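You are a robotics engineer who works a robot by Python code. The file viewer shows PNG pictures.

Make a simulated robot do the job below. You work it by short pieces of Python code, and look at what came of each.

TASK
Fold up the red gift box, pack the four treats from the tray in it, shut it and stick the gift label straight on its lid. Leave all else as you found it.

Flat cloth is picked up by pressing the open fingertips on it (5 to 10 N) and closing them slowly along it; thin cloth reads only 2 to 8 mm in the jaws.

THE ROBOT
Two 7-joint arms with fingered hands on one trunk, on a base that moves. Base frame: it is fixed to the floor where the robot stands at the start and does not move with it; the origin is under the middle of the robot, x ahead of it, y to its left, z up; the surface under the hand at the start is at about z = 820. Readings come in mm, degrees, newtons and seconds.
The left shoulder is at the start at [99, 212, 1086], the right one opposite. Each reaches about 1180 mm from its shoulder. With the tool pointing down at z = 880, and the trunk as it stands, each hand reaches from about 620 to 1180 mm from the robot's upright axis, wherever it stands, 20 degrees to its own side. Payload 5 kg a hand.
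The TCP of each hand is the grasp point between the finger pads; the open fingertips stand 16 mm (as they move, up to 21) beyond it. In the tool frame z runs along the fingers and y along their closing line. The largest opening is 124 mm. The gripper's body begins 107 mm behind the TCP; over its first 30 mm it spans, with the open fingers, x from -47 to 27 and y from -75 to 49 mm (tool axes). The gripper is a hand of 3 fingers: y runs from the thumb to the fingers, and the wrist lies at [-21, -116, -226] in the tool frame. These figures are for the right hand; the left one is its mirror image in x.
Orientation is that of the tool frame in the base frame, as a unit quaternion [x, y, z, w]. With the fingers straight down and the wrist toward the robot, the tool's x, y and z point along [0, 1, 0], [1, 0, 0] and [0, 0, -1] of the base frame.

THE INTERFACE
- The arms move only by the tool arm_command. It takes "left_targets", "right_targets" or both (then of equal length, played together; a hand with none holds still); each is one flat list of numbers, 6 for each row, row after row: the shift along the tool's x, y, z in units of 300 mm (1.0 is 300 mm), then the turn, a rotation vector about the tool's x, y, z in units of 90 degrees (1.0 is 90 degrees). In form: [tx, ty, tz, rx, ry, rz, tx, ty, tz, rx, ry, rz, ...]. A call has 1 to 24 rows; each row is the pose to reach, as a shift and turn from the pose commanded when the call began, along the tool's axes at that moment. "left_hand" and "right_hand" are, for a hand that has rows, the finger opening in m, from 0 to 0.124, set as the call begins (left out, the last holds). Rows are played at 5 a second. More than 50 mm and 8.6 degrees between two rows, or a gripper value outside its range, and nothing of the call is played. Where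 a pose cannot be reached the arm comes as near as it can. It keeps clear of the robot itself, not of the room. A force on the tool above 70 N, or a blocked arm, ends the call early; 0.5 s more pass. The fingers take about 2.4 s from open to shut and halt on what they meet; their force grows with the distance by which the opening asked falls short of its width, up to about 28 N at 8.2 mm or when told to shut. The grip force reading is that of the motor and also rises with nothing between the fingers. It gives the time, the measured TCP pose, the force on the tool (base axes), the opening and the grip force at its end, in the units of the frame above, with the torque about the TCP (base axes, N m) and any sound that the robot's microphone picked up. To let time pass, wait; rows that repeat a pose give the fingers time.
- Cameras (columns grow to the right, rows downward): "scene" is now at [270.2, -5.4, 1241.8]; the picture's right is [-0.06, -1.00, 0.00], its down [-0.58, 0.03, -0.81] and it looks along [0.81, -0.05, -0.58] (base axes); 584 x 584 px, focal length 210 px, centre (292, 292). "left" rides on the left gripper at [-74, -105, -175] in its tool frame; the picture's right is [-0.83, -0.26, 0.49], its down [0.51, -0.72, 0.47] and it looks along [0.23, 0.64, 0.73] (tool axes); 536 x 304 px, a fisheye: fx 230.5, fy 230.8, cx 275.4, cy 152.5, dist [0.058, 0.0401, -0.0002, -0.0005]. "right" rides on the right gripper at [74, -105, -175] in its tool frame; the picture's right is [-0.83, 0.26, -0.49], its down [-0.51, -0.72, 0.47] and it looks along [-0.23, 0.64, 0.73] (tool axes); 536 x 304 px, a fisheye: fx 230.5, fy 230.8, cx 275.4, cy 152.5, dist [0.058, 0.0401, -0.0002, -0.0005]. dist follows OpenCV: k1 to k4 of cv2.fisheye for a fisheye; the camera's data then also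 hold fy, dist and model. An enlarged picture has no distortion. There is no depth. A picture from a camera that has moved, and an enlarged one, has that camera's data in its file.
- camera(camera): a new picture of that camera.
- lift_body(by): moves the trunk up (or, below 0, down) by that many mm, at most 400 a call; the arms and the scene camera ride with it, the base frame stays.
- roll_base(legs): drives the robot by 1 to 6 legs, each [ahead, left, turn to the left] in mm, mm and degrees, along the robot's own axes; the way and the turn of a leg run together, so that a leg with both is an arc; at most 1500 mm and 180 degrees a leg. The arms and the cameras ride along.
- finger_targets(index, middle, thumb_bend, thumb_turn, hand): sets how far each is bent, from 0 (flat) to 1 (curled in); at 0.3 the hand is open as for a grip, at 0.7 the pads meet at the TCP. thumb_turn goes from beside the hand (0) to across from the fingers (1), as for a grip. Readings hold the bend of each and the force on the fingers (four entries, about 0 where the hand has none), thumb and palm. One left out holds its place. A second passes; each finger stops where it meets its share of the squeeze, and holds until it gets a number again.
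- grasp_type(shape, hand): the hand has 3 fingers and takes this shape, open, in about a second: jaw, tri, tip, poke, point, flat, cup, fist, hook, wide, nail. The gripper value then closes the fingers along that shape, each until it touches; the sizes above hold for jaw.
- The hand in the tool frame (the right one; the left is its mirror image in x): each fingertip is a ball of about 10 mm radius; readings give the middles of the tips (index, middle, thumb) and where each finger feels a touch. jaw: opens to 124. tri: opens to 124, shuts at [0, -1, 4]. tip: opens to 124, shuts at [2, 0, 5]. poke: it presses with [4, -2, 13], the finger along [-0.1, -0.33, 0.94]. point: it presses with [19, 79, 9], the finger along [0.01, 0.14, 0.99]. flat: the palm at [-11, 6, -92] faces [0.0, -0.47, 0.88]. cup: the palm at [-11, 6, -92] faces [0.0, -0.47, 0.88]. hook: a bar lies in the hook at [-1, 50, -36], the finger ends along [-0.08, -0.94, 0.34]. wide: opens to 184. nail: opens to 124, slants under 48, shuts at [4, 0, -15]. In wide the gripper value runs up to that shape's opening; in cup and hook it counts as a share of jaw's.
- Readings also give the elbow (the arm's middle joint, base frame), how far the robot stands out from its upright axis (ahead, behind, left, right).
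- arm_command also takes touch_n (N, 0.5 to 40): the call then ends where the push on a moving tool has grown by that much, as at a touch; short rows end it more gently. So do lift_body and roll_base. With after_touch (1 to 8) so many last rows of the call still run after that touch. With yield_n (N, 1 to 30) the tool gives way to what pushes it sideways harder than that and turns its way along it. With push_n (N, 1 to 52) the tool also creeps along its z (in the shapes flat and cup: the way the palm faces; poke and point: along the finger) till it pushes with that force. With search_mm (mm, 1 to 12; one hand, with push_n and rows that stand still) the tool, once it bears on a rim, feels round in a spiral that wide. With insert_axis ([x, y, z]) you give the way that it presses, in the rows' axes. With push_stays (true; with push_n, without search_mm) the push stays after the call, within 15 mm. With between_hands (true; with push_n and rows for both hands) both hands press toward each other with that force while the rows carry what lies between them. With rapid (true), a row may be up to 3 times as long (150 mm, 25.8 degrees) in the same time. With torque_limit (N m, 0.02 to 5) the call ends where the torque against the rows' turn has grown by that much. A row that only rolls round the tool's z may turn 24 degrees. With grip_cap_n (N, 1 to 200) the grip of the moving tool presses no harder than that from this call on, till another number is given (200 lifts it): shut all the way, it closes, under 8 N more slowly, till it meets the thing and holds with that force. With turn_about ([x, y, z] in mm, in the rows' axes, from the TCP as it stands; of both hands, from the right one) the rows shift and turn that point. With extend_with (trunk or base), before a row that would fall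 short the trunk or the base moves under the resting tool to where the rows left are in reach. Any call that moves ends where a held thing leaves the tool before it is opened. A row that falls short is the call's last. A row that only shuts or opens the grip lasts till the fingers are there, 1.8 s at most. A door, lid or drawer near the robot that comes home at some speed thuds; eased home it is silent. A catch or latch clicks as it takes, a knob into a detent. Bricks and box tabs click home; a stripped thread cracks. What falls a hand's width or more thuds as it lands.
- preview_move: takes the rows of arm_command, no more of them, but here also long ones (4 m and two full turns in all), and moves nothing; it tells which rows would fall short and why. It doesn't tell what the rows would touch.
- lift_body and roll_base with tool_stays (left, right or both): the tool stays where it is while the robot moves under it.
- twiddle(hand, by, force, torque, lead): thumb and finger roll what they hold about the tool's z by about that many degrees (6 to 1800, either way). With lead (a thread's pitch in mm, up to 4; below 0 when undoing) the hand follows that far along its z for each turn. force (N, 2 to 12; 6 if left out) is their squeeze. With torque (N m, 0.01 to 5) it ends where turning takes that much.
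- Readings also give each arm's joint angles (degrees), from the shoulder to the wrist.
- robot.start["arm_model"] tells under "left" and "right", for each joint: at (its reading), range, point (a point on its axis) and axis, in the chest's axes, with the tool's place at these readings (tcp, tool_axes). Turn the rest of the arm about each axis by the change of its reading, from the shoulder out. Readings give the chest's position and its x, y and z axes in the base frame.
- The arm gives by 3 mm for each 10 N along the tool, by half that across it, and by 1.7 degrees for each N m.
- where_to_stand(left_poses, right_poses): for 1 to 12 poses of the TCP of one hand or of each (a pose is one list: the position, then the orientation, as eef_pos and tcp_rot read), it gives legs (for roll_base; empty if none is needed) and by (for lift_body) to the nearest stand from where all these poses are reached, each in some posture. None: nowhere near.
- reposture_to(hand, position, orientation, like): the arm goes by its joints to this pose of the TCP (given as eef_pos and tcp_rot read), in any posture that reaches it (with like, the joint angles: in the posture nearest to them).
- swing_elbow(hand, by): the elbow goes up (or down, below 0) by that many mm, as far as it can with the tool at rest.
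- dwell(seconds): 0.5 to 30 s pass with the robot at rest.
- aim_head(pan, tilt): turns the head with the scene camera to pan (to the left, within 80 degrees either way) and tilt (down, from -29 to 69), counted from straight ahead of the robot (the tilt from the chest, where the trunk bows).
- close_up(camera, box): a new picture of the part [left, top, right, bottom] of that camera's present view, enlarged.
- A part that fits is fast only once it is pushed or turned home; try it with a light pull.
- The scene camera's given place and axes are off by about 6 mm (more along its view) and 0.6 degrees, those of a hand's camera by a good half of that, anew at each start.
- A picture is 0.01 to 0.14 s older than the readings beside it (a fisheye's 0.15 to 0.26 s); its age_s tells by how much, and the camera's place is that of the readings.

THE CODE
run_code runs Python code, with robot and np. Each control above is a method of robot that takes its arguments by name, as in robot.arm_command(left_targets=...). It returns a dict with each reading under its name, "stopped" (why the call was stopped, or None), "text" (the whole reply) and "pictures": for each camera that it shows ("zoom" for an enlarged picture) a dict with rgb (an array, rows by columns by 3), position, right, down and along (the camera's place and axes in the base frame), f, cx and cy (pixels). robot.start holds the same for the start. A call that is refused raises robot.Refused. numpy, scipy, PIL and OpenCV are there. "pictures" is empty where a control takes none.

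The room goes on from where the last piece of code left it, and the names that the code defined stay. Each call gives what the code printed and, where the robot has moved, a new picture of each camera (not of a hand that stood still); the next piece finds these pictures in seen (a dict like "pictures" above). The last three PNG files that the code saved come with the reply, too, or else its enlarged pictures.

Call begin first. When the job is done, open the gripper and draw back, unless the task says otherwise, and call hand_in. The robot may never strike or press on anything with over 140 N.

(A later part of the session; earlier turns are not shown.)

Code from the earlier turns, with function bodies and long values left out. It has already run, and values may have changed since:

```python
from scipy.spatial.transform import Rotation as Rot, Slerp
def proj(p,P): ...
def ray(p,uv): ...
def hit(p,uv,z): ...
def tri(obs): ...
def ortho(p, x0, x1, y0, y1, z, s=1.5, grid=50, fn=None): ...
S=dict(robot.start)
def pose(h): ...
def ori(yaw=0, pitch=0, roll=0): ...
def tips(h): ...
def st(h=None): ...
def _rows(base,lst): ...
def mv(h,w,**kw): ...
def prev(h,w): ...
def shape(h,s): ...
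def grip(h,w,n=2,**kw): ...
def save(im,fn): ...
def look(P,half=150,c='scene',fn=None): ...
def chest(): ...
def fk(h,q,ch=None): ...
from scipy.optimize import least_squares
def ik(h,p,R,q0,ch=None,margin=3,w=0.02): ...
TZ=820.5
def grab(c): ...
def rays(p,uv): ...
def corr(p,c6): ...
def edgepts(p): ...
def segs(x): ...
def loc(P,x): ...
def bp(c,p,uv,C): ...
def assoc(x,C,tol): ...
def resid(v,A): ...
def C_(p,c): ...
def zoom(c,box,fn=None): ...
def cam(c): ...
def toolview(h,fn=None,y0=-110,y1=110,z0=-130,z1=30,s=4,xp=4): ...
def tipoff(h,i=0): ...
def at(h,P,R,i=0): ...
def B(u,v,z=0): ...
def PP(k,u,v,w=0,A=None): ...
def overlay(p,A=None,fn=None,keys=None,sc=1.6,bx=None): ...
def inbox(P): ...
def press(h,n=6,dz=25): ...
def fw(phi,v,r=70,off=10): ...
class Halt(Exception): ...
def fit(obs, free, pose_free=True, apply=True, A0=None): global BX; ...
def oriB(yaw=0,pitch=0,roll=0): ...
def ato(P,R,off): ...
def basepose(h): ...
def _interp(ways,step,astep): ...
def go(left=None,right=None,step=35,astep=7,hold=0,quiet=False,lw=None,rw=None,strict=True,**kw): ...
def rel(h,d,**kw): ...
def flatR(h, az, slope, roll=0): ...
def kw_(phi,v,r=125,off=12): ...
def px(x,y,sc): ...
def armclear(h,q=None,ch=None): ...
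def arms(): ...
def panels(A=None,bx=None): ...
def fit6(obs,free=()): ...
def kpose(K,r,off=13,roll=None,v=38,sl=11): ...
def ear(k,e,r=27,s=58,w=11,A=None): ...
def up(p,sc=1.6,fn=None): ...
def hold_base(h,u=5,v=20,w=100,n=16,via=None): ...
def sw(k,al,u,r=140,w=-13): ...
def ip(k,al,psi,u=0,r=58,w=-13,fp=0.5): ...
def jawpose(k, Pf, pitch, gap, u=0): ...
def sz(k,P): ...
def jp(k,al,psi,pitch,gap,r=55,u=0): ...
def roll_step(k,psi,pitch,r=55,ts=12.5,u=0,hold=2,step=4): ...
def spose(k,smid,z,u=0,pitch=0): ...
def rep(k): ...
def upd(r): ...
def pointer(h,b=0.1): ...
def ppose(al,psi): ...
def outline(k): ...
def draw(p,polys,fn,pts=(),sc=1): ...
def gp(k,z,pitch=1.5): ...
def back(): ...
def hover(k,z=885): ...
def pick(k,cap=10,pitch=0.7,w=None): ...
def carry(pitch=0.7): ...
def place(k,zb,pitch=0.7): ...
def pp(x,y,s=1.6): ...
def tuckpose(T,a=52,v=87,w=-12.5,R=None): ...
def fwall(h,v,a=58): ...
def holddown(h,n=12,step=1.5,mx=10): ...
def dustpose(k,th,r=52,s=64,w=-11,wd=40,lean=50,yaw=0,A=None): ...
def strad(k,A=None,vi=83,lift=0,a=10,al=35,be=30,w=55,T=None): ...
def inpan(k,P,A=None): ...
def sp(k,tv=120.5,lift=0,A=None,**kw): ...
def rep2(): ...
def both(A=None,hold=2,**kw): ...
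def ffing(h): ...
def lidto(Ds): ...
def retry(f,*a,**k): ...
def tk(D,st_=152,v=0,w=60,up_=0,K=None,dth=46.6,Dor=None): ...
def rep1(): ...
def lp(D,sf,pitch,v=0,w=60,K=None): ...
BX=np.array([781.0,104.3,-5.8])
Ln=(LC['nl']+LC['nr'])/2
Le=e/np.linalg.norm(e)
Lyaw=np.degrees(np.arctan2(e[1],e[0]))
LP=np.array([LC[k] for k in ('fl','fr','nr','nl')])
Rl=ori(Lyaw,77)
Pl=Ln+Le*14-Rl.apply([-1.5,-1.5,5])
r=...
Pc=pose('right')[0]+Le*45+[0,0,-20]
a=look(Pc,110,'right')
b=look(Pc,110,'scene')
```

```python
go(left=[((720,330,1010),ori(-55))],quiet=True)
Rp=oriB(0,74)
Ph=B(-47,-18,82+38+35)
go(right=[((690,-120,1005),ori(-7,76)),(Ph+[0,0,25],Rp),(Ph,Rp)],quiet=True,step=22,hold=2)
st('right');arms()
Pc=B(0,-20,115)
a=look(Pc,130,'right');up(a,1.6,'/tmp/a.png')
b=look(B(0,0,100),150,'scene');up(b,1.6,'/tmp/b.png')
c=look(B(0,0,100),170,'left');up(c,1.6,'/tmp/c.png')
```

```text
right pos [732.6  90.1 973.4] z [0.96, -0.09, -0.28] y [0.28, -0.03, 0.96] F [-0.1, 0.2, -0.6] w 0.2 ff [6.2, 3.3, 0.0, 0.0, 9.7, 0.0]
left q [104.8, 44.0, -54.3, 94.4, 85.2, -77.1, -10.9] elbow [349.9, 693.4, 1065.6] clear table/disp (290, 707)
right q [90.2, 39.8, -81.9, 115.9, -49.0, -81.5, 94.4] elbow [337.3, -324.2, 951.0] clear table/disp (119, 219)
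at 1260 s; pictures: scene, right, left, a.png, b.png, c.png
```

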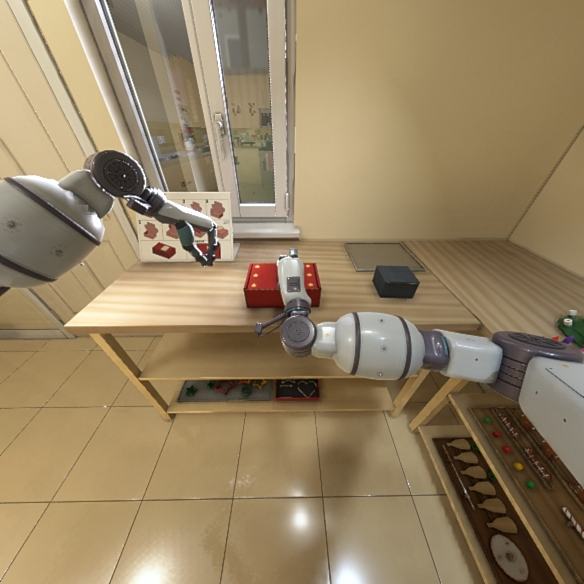

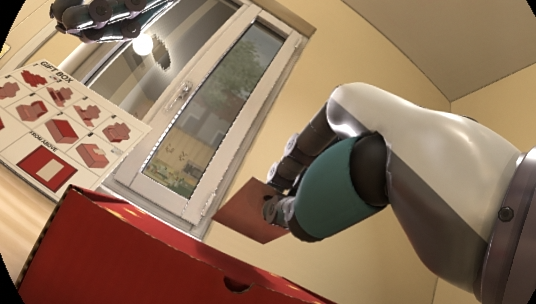

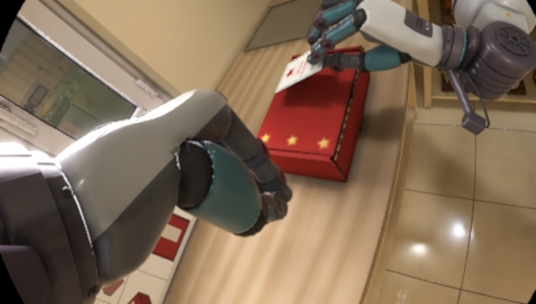

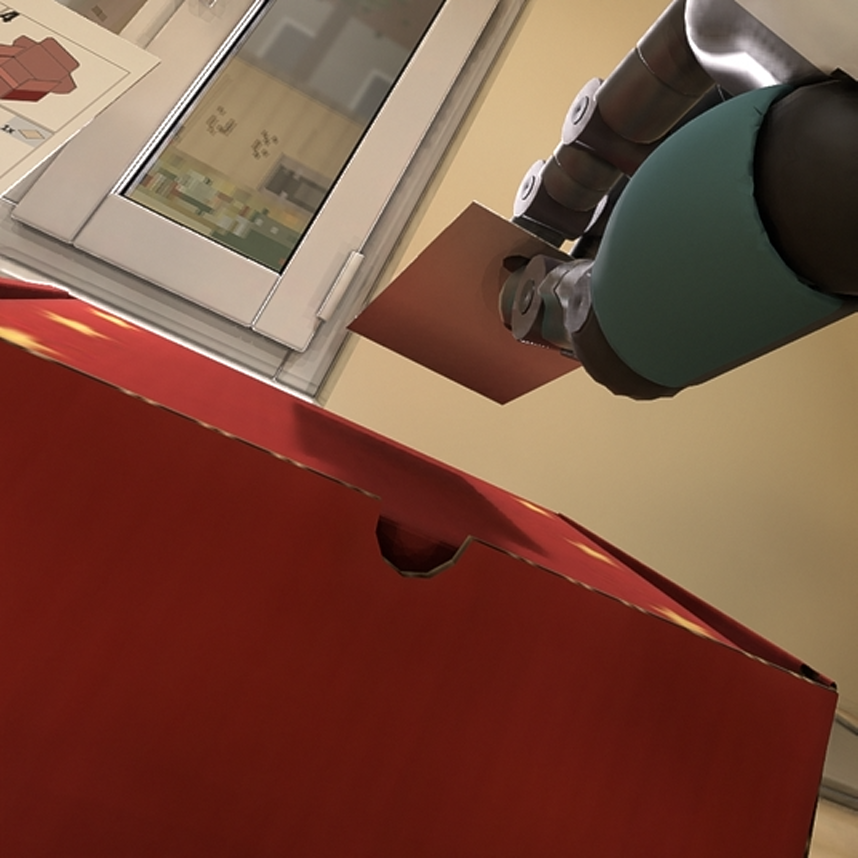

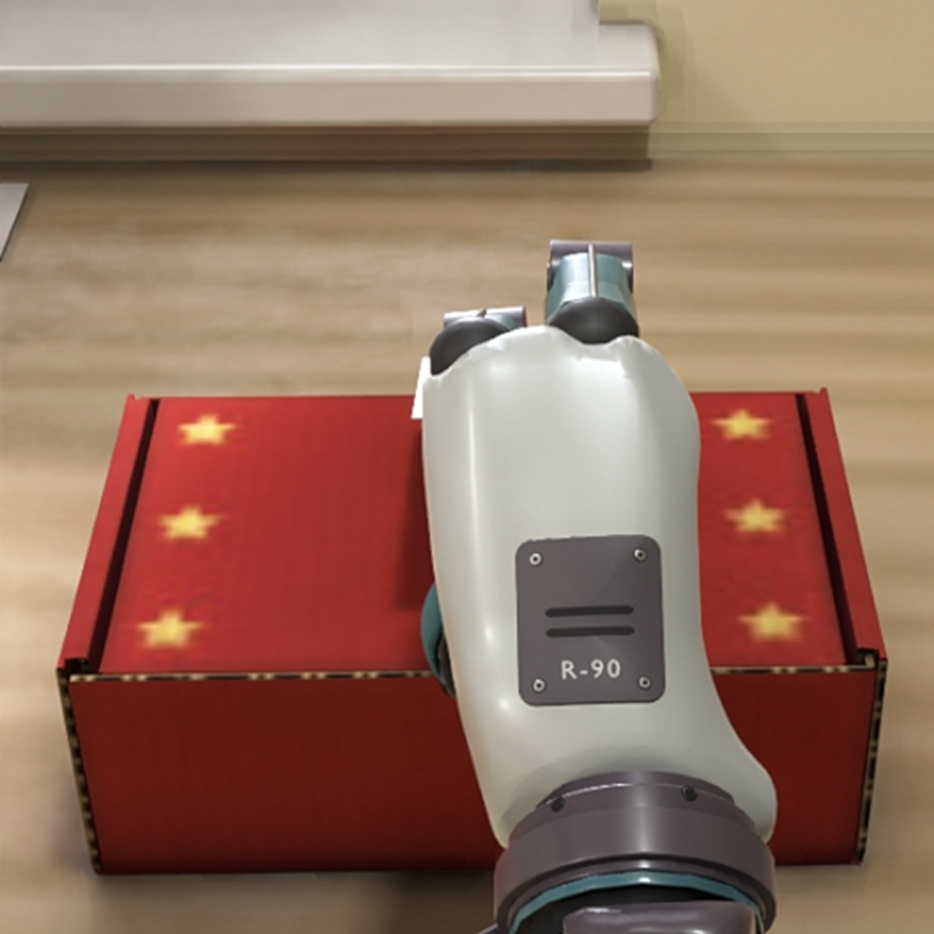

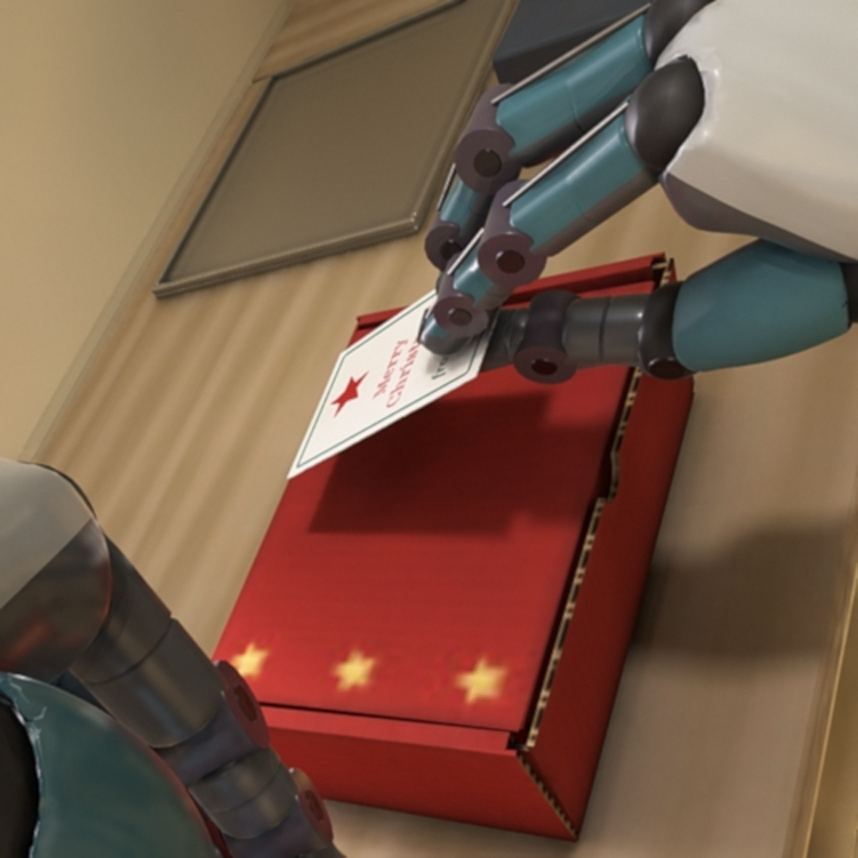

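```python
LCO={'fl':(57,37.6),'fr':(57,-37.6),'nl':(-57,37.6),'nr':(-57,-37.6)}
def fitlabel(obs,x0):
    def f(x):
        R=Rot.from_euler('ZYX',x[3:],degrees=True);o=[]
        for p,sc,L in obs:
            for k,(px_,py_) in L.items():
                X=x[:3]+R.apply([*LCO[k],0]);o.append(np.cross(X-p['position'],ray(p,pp(px_,py_,sc))))
        return np.concatenate(o)
    s=least_squares(f,x0);print('res',np.linalg.norm(s.fun.reshape(-1,3),axis=1).round(1))
    x=s.x;R=Rot.from_euler('ZYX',x[3:],degrees=True)
    print('centre',inbox(x[:3]),'yaw rel',round(x[3]-BX[2],1),'tilt',round(x[4],1),'roll',round(x[5],1))
    for k in LCO: print(' ',k,inbox(x[:3]+R.apply([*LCO[k],0])))
    return x[:3],R
obs=[(a,1.6,{'fl':(347,328),'fr':(502,404),'nl':(473,201)}),(c,1.6,{'fl':(288,478),'fr':(341,354),'nl':(478,375)}),(b,1.6,{'fl':(411,417),'nl':(422,357)})]
Lp,LR=fitlabel(obs,np.r_[B(0,-20,135),-6,20,0])
for n,L in dict(sfl=[(b,171,629),(c,482,682)],sml=[(b,189,524),(c,354,671)],sbl=[(b,206,431),(c,249,662)]).items():
    X,res=tri([(p,pp(x,y)) for p,x,y in L]);print(n,inbox(X),res.round(1))
for n,uv,z in (('sfl',(171,629),80),('sfr',(773,622),80),('sbl',(206,431),82.5),('sbr',(741,425),82.5)): print(n,inbox(hit(b,pp(*uv),TZ+z)))
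print([inbox(t) for t in tips('right')])
```

```text
res [ 7.2  1.   6.   6.8  1.1  6.7 13.  11.2]
centre [ -5.9 -19.7 141.1] yaw rel 1.7 tilt 27.8 roll -5.2
  fl [ 41.8  19.2 111.5]
  fr [ 47.2 -55.6 117.6]
  nl [-59.   16.2 164.6]
  nr [-53.6 -58.6 170.7]
sfl [-55.8  92.7  80.2] [0.9 0.9]
sml [ 0.8 92.9 81.5] [0.2 0.2]
sbl [56.2 93.  83. ] [0. 0.]
sfl [-54.3  92.4  80. ]
sfr [-54.3 -92.4  80. ]
sbl [57.  93.1 82.5]
sbr [ 57.5 -91.7  82.5]
[array([-40.5,  -9.8, 156.8]), array([-39.3, -33.7, 157.9]), array([-46. , -18.2, 142.6])]
at 1260 s; pictures: none, as the robot has not moved
```

```python
obs=[(a,1.6,{'fl':(347,328),'fr':(502,404),'nl':(473,201)}),(c,1.6,{'fl':(288,478),'fr':(341,354),'nl':(478,375)}),(b,1.6,{'nl':(411,417),'fl':(422,357)})]
Lp,LR=fitlabel(obs,np.r_[B(0,-20,135),-6,20,0])
p0,R0_=pose('right')
LtP=R0_.inv().apply(Lp-p0);LtR=R0_.inv()*LR
print(LtP,(LtR).as_euler('ZYX',degrees=True))
```

```text
res [1.  1.7 1.3 0.7 0.9 0.4 1.4 1.7]
centre [ -7.2 -19.8 137.9] yaw rel 1.0 tilt 20.7 roll 0.1
  fl [ 45.5  18.7 117.8]
  fr [ 46.8 -56.5 117.7]
  nl [-61.2  16.8 158. ]
  nr [-59.9 -58.4 157.9]
[-1.1 -3.4 42.1] [-82.4 -85.5  -7.7]
at 1260 s; pictures: none, as the robot has not moved
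```

```python
def labpose(far,yaw,tilt):
    R=Rot.from_euler('ZYX',[yaw+BX[2],tilt,0],degrees=True)
    c_=far-R.apply([57,0,0])
    Rt=R*LtR.inv()
    return (c_-Rt.apply(LtP),Rt)
go(right=[labpose(B(57,-19.6,82.5+12),0,22.5)],quiet=True,step=8,hold=2)
st('right');arms()
a=look(B(0,-20,105),130,'right');up(a,1.6,'/tmp/a.png')
b=look(B(0,0,100),150,'scene');up(b,1.6,'/tmp/b.png')
c=look(B(0,0,95),150,'left');up(c,1.6,'/tmp/c.png')
p0,R0_=pose('right');LRn=R0_*LtR;Lpn=p0+R0_.apply(LtP)
LQ=np.array([Lpn+LRn.apply([*LCO[k],0]) for k in ('fl','fr','nr','nl')]);print([inbox(x) for x in LQ])
TG=np.array([B(u,v-19.6,81.2+u*0.022) for u,v in (LCO[k] for k in ('fl','fr','nr','nl'))])
draw(a,[LQ,TG],'/tmp/a.png',sc=1.6);draw(b,[LQ,TG],'/tmp/b.png',sc=1.6);draw(c,[LQ,TG],'/tmp/c.png',sc=1.6)
```

```text
right pos [743.9  89.1 951. ] z [0.95, -0.1, -0.31] y [0.31, -0.03, 0.95] F [0.0, 1.1, -0.7] w 0.2 ff [6.3, 3.4, 0.0, 0.1, 9.7, 0.1]
left q [104.7, 44.0, -54.3, 94.4, 85.2, -77.1, -10.9] elbow [348.0, 691.3, 1064.4] clear table/disp (288, 707)
right q [89.4, 39.0, -82.1, 113.4, -48.3, -81.1, 95.6] elbow [335.9, -316.6, 945.9] clear table/disp (100, 213)
[array([56.2, 17.6, 92.7]), array([ 56.5, -57.6,  92.6]), array([-48.9, -58. , 136. ]), array([-49.2,  17.2, 136. ])]
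at 1261 s; pictures: scene, right, a.png, b.png, c.png
```

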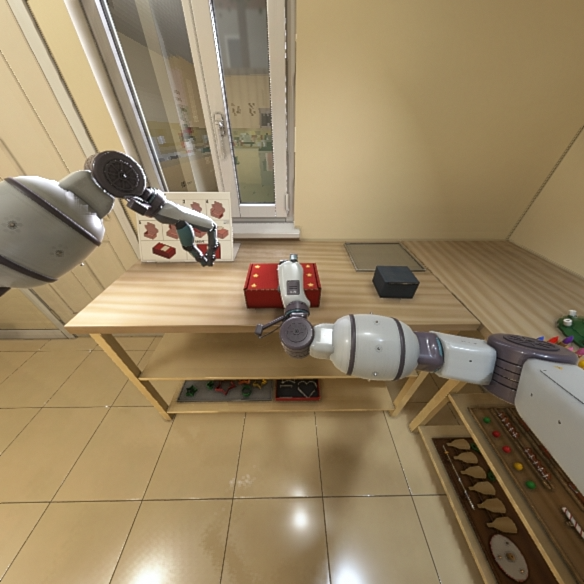

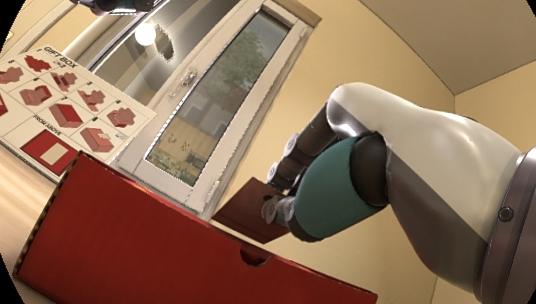

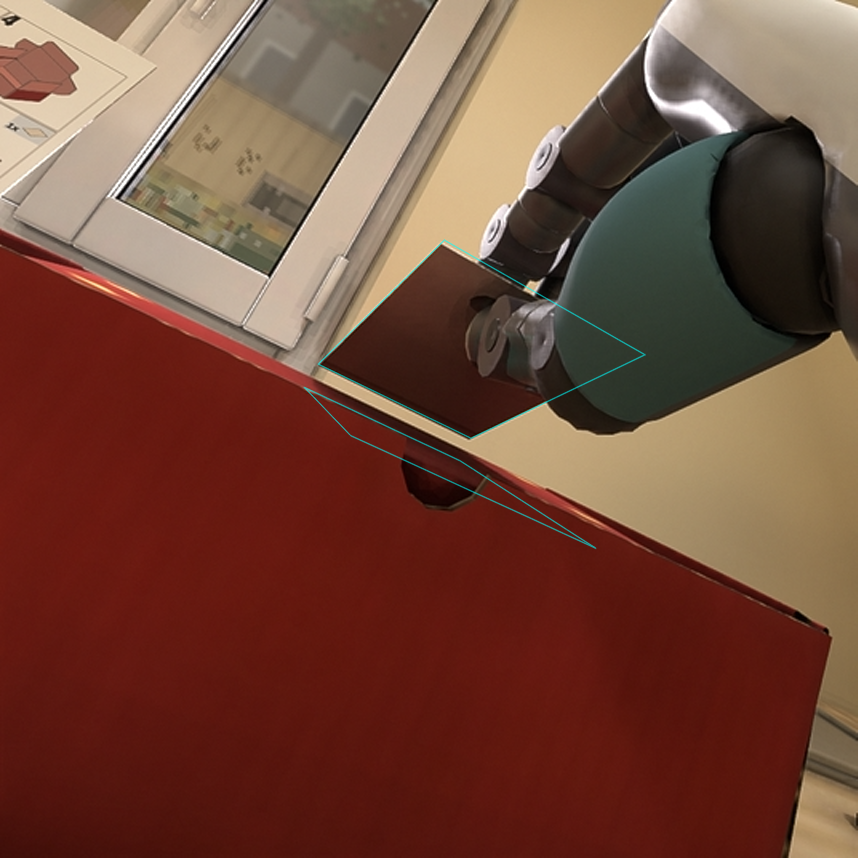

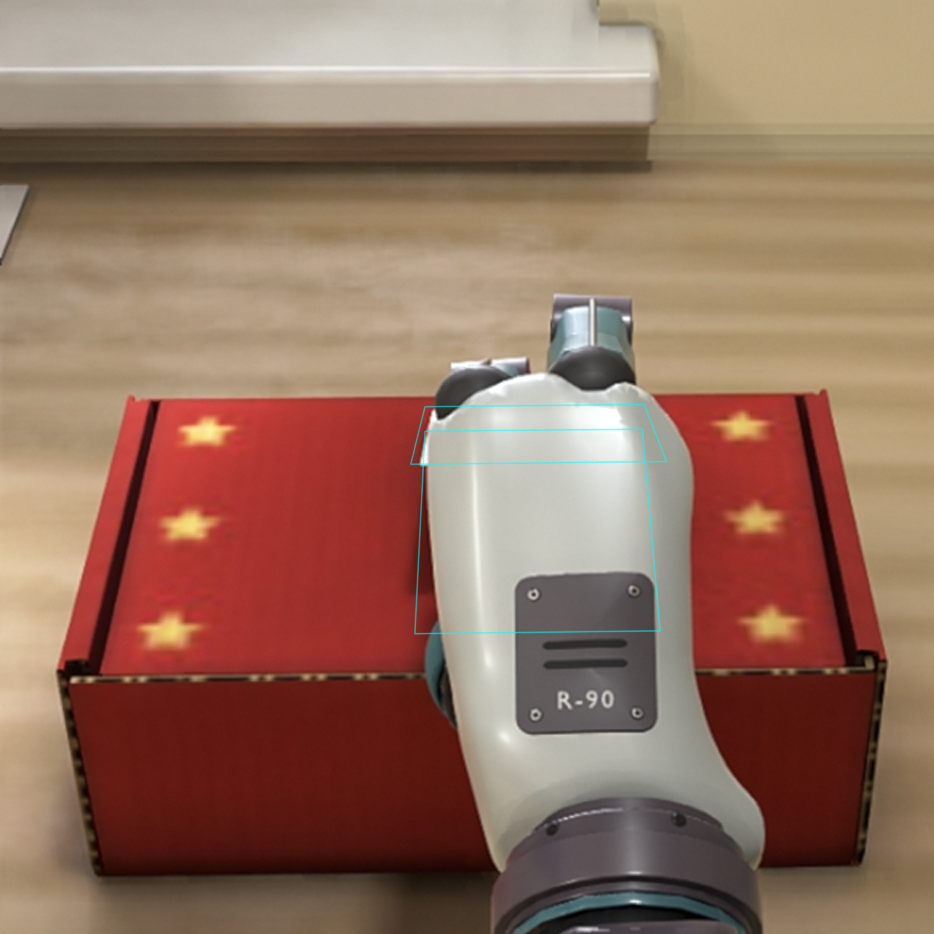

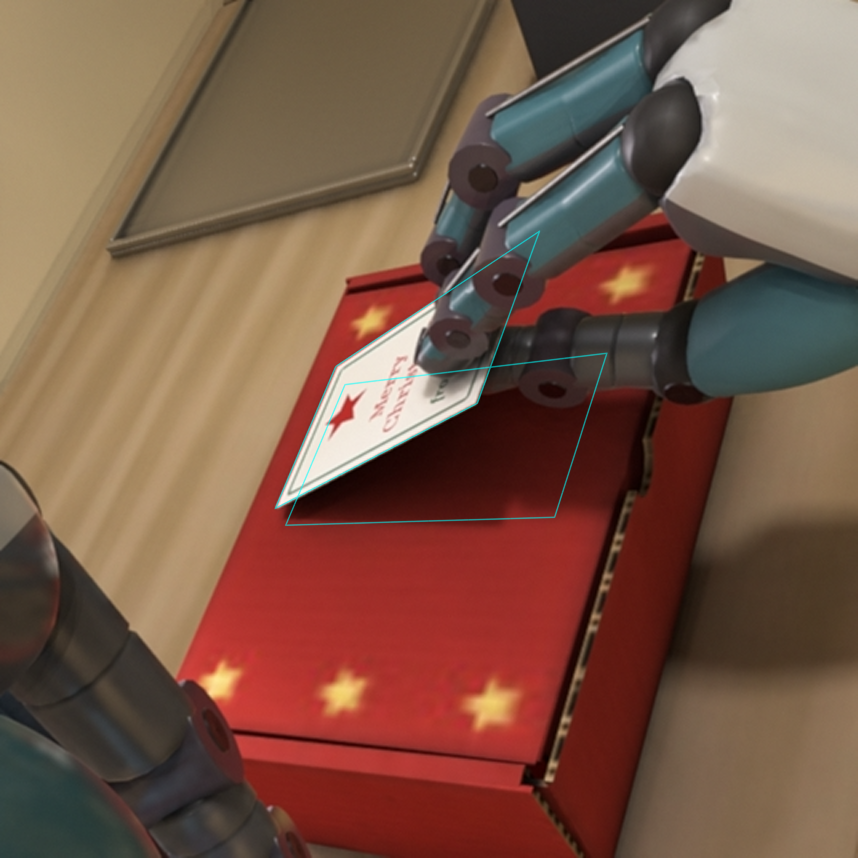

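```python
r=go(right=[labpose(B(57,-19.3,82.0),-0.4,22.5)],quiet=True,step=2,touch_n=2.5,hold=1);print(r['stopped'])
st('right');print([inbox(t) for t in tips('right')],S['right_touch'])
Rf=oriB(-88,8)
def lf(u,v,z,R=None):
    R=R or Rf
    return (B(u,v,z)-R.apply([-8,30,5]),R)
q=ik('left',*lf(52,-19.6,100),S['left_joint angles']);print(q)
prev('left',[lf(60,90,175),lf(54,-19.6,135),lf(52,-19.6,100)])
a=look(B(0,-20,100),110,'right');up(a,1.5,'/tmp/a.png')
c=look(B(0,0,95),130,'left');draw(c,[TG],'/tmp/c.png',sc=1.6)
```

```text
None
right pos [743.7  90.2 938.5] z [0.94, -0.11, -0.31] y [0.31, -0.04, 0.95] F [0.3, 0.2, -0.1] w 0.2 ff [6.5, 3.8, 0.1, 0.0, 10.0, 0.0]
[array([-29.2,  -8.7, 121.7]), array([-28.5, -32.6, 122.7]), array([-35.2, -17. , 107.7])] [[9.7, -0.7, 4.8], [-15.2, -1.1, 5.0], [1.1, -1.6, 3.6]]
(array([108.1,   8.4, -52.5,  43.9,  95.1, -83.3, -65.5]), np.float64(0.015620589456355633), np.float64(0.004635357381202499))
every row is in reach
left fingertips at the last pose, as now bent (base frame): [[833.0, 104.0, 918.0], [857.0, 106.0, 921.0], [843.0, 115.0, 920.0]]
at 1263 s; pictures: scene, right, a.png, c.png
```

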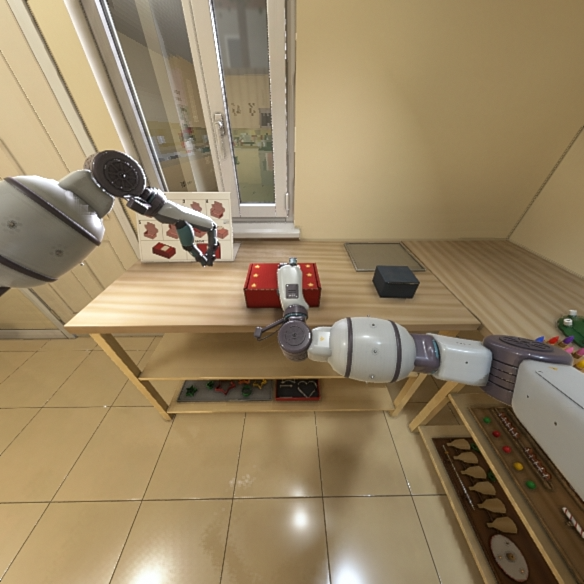

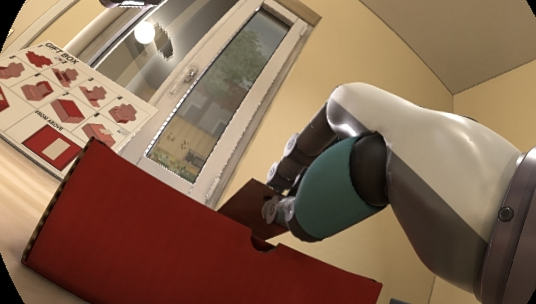

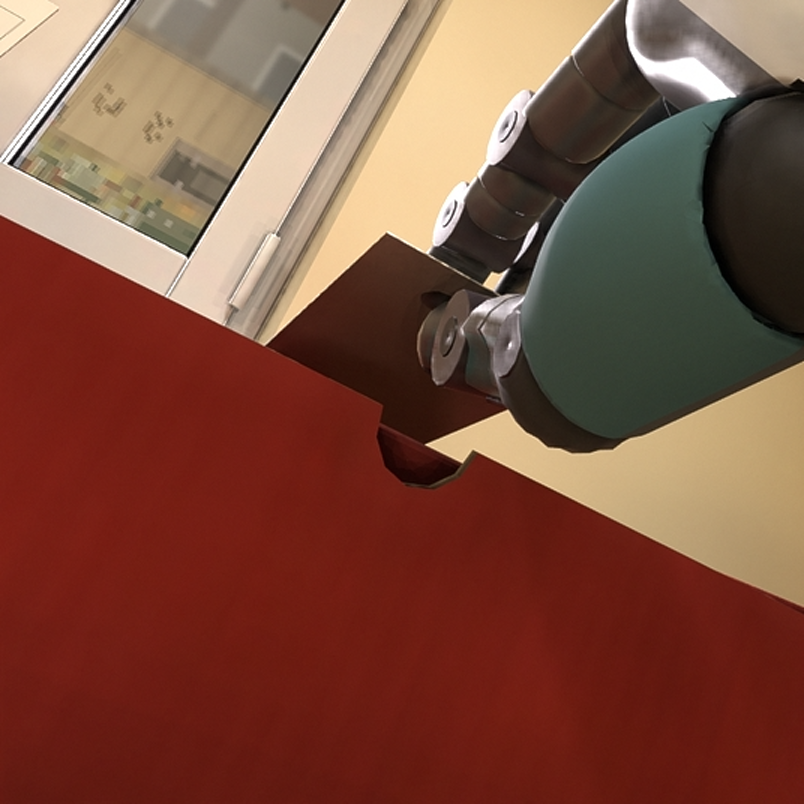

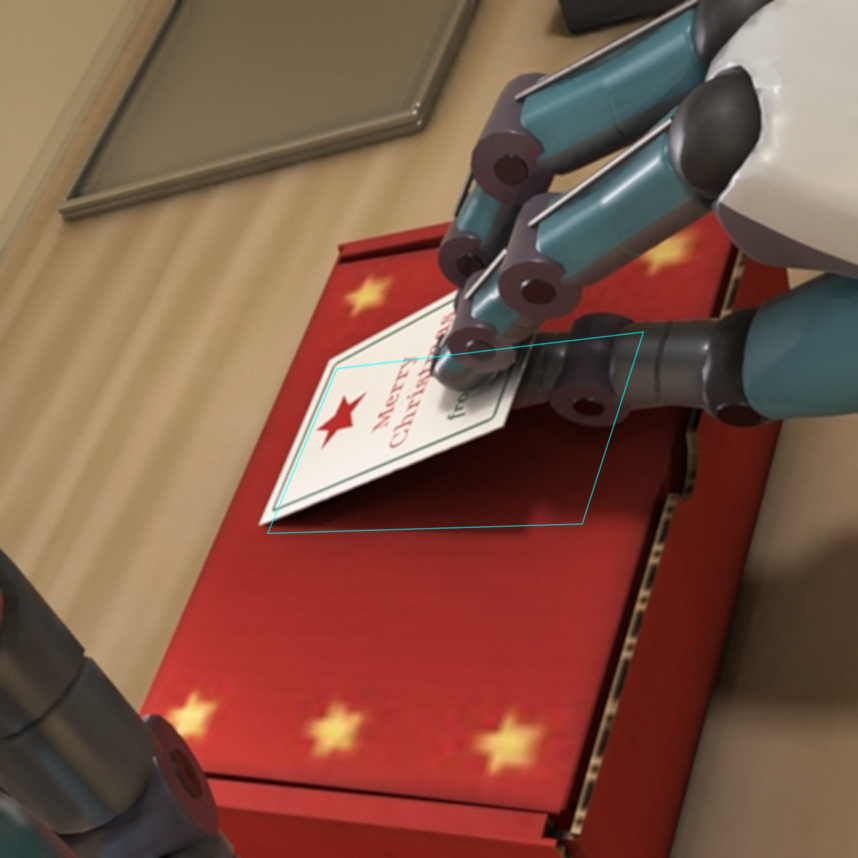

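```python
go(right=[labpose(B(57,-19.3,87),-0.4,22.5),labpose(B(54.8,-18.5,87),-0.4,22.5),labpose(B(54.8,-18.5,82.5),-0.4,22.5)],quiet=True,step=2,hold=2)
c=look(B(0,0,95),130,'left');draw(c,[TG],'/tmp/a.png',sc=1.6)
Rf=oriB(-86,-8)
go(left=[lf(55,110,180),lf(55,-19.6,150),lf(54.5,-19.6,112)],lw=40,quiet=True,step=22,hold=2)
st('left');print([inbox(t) for t in tips('left')]);arms()
c=look(B(20,-20,95),100,'left');draw(c,[TG],'/tmp/c.png',sc=1.6)
```

```text
left pos [843.5 108.8 945. ] z [0.01, 0.14, -0.99] y [-0.03, -0.99, -0.14] F [0.2, 0.0, 0.7] w 38.5 ff [0.0, 0.0, 0.0, 0.0, 0.1, 0.0]
[array([ 55.6, -18.2, 115.5]), array([ 80. , -17.2, 115.1]), array([ 58.3,  41.9, 125.9])]
left q [115.1, 5.2, -62.3, 41.4, 89.2, -86.4, -58.5] elbow [475.6, 388.6, 1113.0] clear table/disp (244, 472)
right q [88.9, 38.3, -82.8, 112.5, -49.3, -82.0, 96.0] elbow [337.0, -313.2, 937.4] clear table/disp (96, 214)
at 1269 s; pictures: scene, left, a.png, c.png
```

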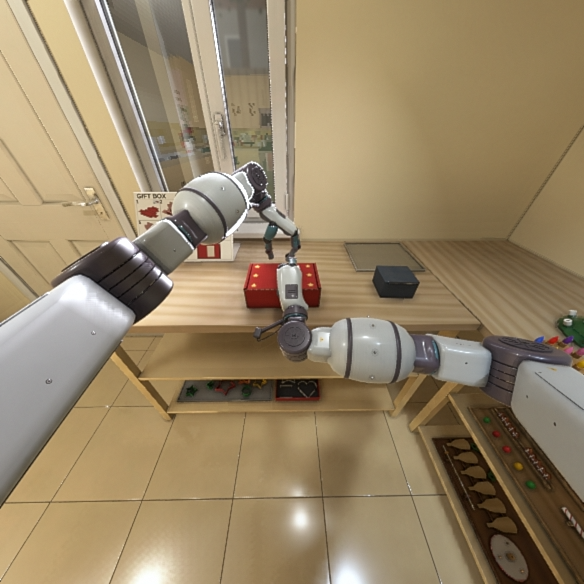

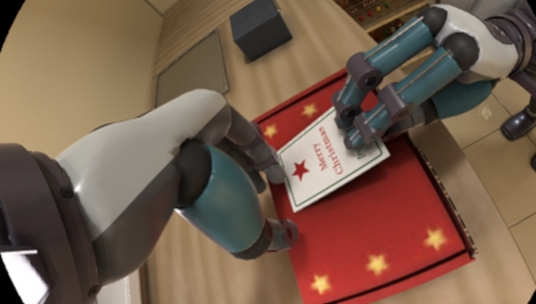

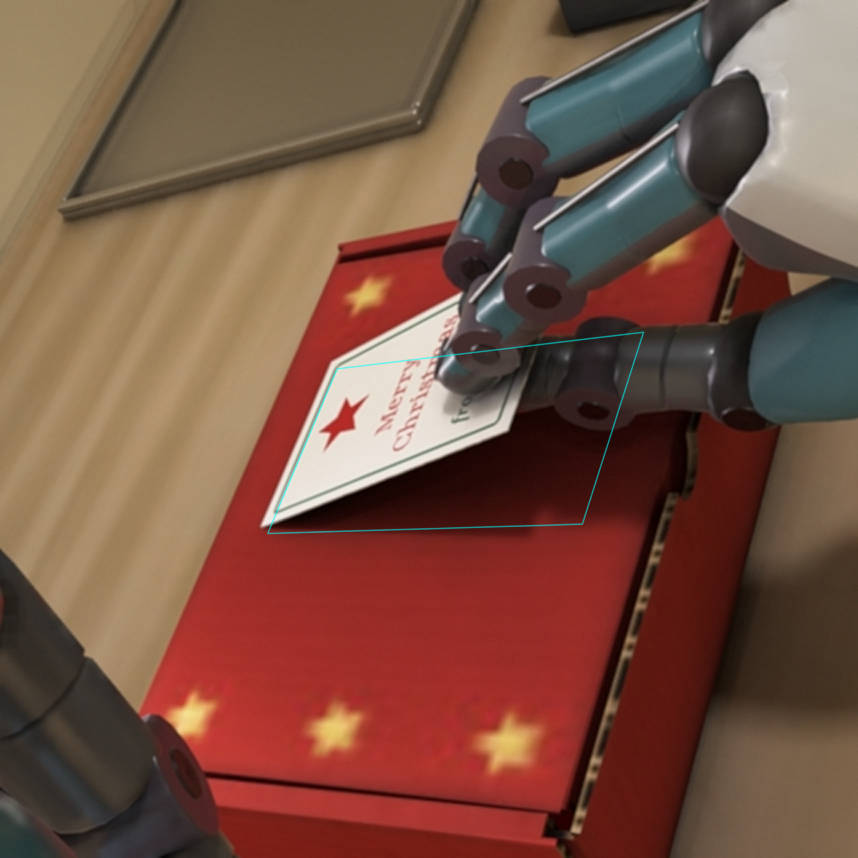

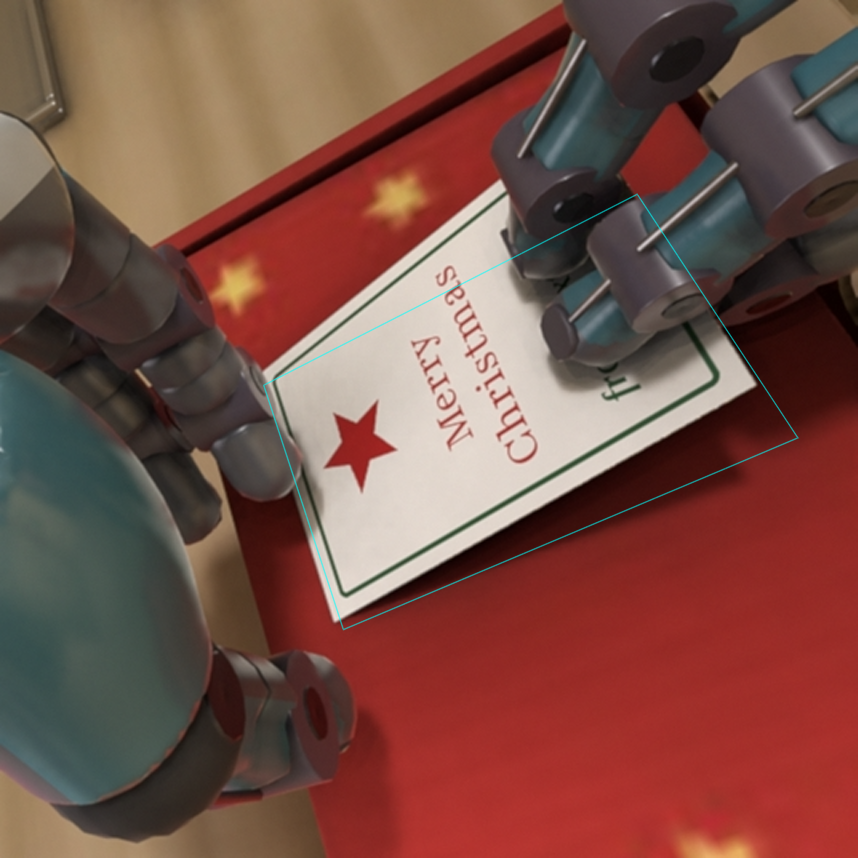

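```python
go(left=[lf(51.5,-20.5,106)],quiet=True,step=3,hold=1)
for i in range(12):
    rel('left',(0,0,-1.2),quiet=True,hold=2)
    ff=S['left_finger forces'];print(i,np.round(S['left_mean force'],1),ff[:2],inbox(tips('left')[0]),S['right_finger forces'])
    if ff[0]>2.0 or ff[1]>2.5: break
c=look(B(20,-20,95),100,'left');draw(c,[TG],'/tmp/a.png',sc=1.6)
a=look(B(0,-20,100),110,'right');up(a,1.5,'/tmp/b.png')
```

```text
0 [ 0.  -0.2  0.2] [0.1, 0.1] [ 50.3 -19.7 103.7] [6.7, 4.2, 0.0, 0.1, 10.7, 0.1]
1 [-0.  -0.   0.1] [0.0, 0.1] [ 49.9 -19.4 102.7] [6.8, 4.1, 0.1, 0.0, 10.6, 0.1]
2 [0.1 0.1 1.4] [1.5, 0.0] [ 49.9 -19.5 102.6] [6.5, 4.1, 0.0, 0.0, 10.7, 0.0]
3 [ 0.6 -0.2  3.1] [2.9, 0.0] [ 49.8 -19.9 101.2] [6.4, 3.9, 0.1, 0.0, 10.6, 0.1]
at 1273 s; pictures: scene, left, a.png, b.png
```

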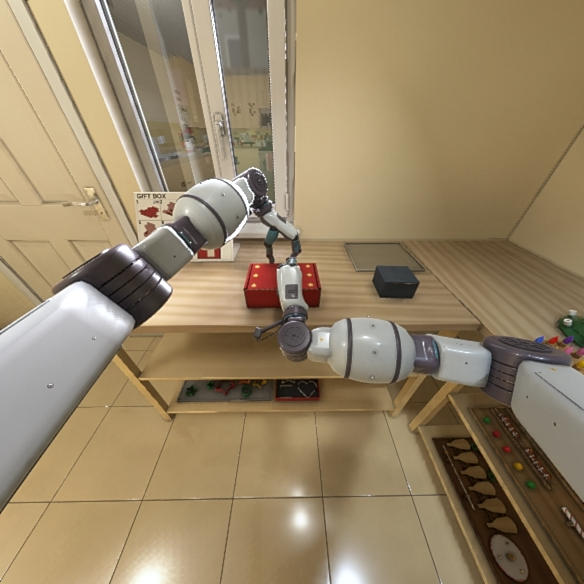

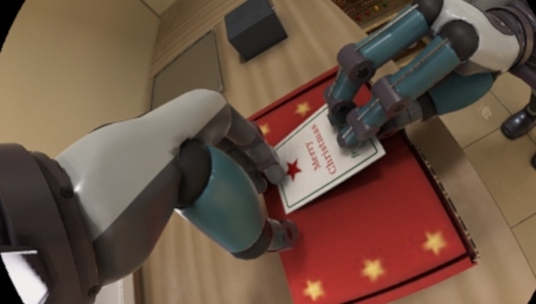

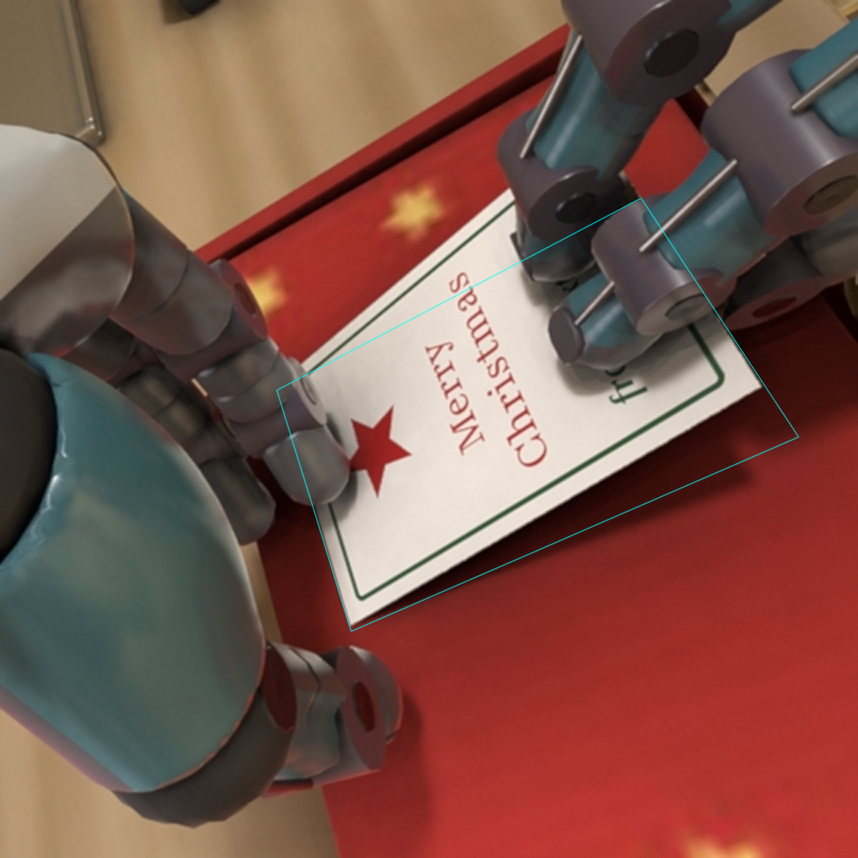

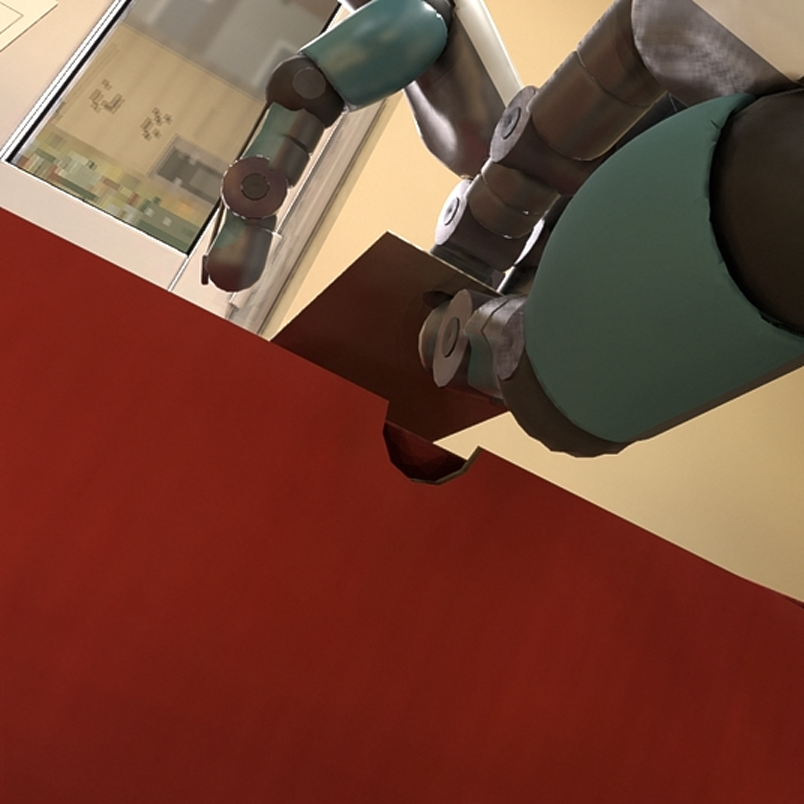

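```python
r=grip('right',9,n=5);print(r['stopped']);st()
c=look(B(20,-20,95),100,'left');draw(c,[TG],'/tmp/a.png',sc=1.6)
eu=B(1,0,0)-B(0,0,0)
for i in range(4):
    retry(rel,'right',-eu*6+[0,0,0.5],quiet=True,step=2,hold=1)
    print(i,np.round(S['right_ft_force'],1),S['right_finger forces'],S['left_finger forces'][:2])
c=look(B(10,-20,90),110,'left');draw(c,[TG],'/tmp/b.png',sc=1.6)
```

```text
None
left pos [837.9 107.4 930.6] z [0.01, 0.14, -0.99] y [-0.03, -0.99, -0.14] F [0.4, -0.5, 2.3] w 40.9 ff [2.8, 0.1, 0.0, 0.0, 0.0, 0.0]
right pos [744.4  91.9 939.7] z [0.94, -0.11, -0.31] y [0.31, -0.04, 0.95] F [-0.7, -0.3, 0.6] w 8.1 ff [0.0, 0.1, 0.0, 0.0, 0.4, 0.0]
0 [ 1.6 -0.7  0.4] [0.1, 0.1, 0.1, 0.0, 0.4, 0.0] [3.0, 0.0]
1 [-0.9 -0.2 -0.6] [0.0, 0.0, 0.0, 0.0, 0.2, 0.0] [2.4, 0.1]
2 [ 0.5 -0.2  0.5] [0.1, 0.0, 0.0, 0.1, 0.3, 0.0] [1.7, 0.0]
3 [-0.5  0.   0.6] [0.0, 0.0, 0.0, 0.0, 0.1, 0.0] [0.3, 0.0]
at 1282 s; pictures: scene, right, a.png, b.png
```

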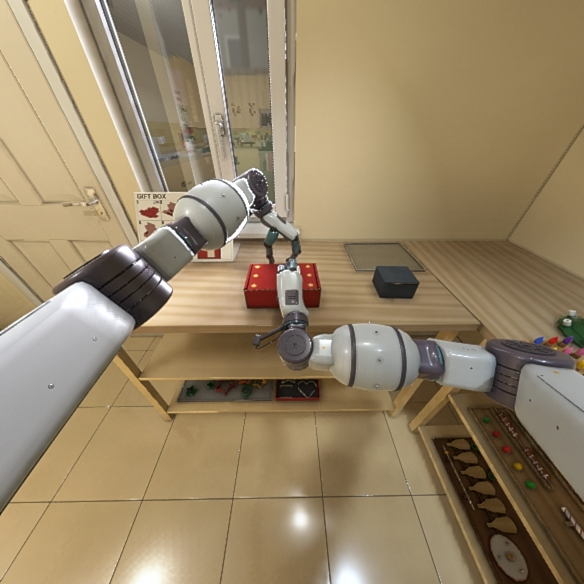

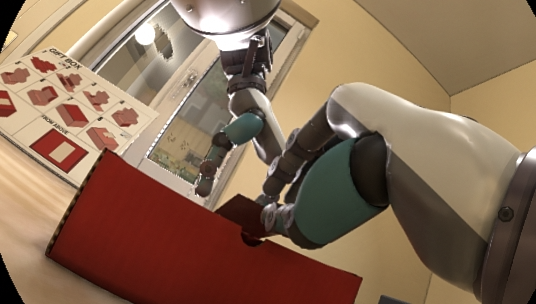

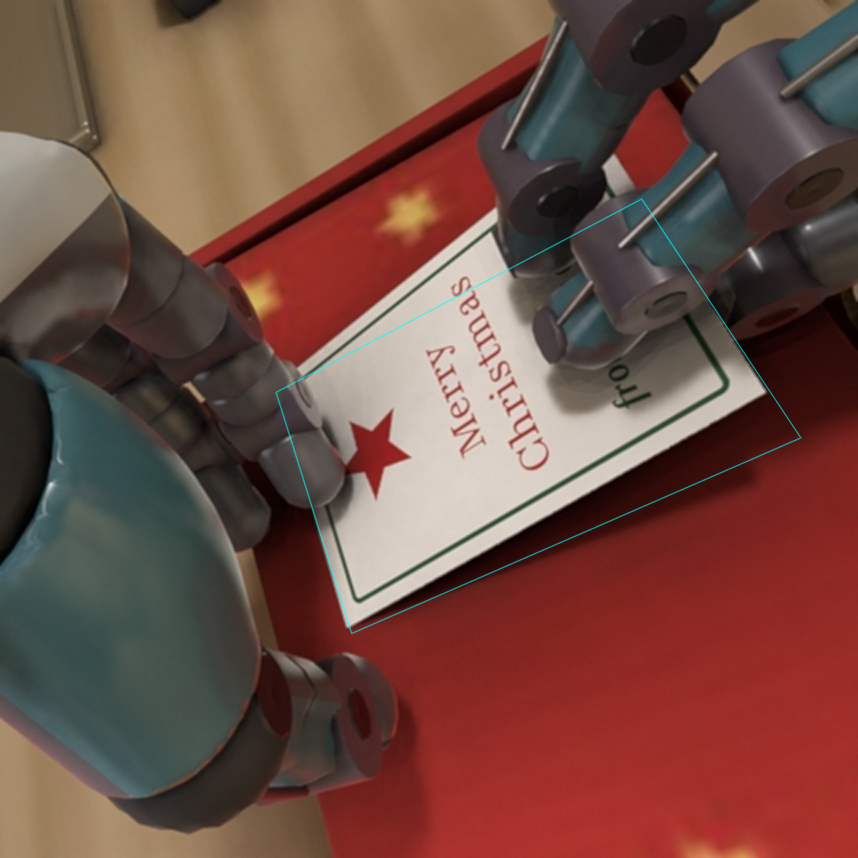

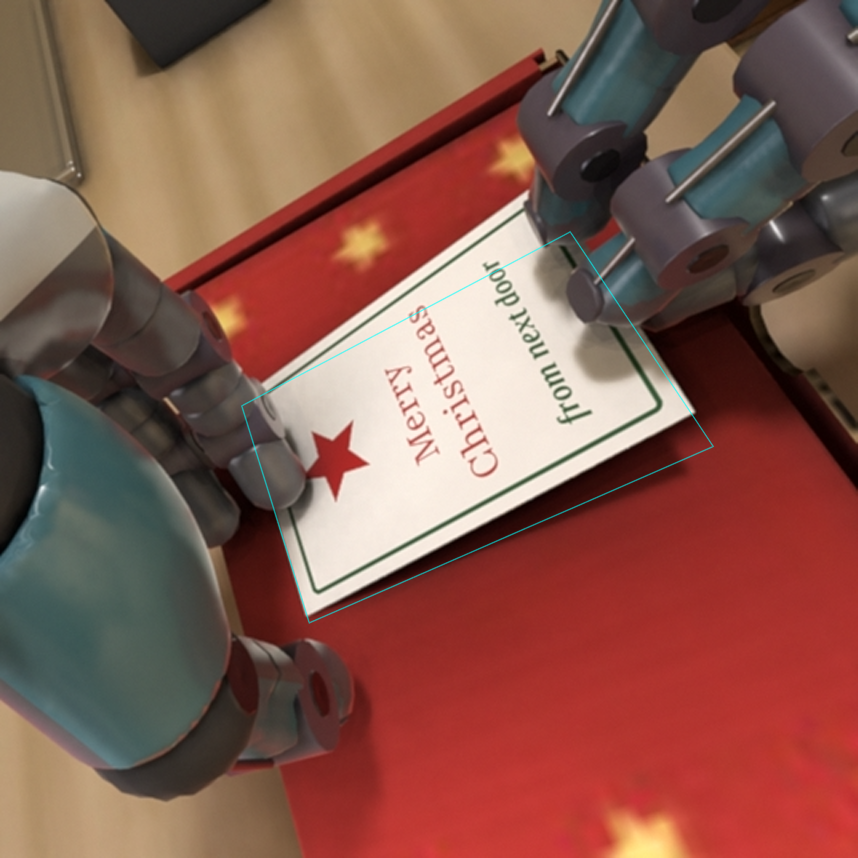

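```python
rel('left',(0,0,-1.5),quiet=True,hold=1)
for i in range(3):
    retry(rel,'right',-eu*5+[0,0,0.5],quiet=True,step=2,hold=1)
    print(i,np.round(S['right_ft_force'],1),S['right_finger forces'],S['left_finger forces'][:2])
retry(rel,'right',-eu*35+[0,0,25],quiet=True,step=8,hold=1)
c=look(B(0,-20,85),110,'left');draw(c,[TG],'/tmp/b.png',sc=1.6)
b=look(B(0,0,90),150,'scene');draw(b,[TG],'/tmp/c.png',sc=1.6)
```

```text
0 [ 0.1  0.6 -0.1] [0.0, 0.0, 0.1, 0.0, 0.0, 0.1] [0.0, 0.1]
1 [-0.3  0.  -0.6] [0.0, 0.0, 0.0, 0.0, 0.1, 0.0] [0.0, 0.0]
2 [-0.2  0.1 -0.3] [0.0, 0.1, 0.0, 0.0, 0.1, 0.1] [0.0, 0.0]
at 1287 s; pictures: scene, right, b.png, c.png
```

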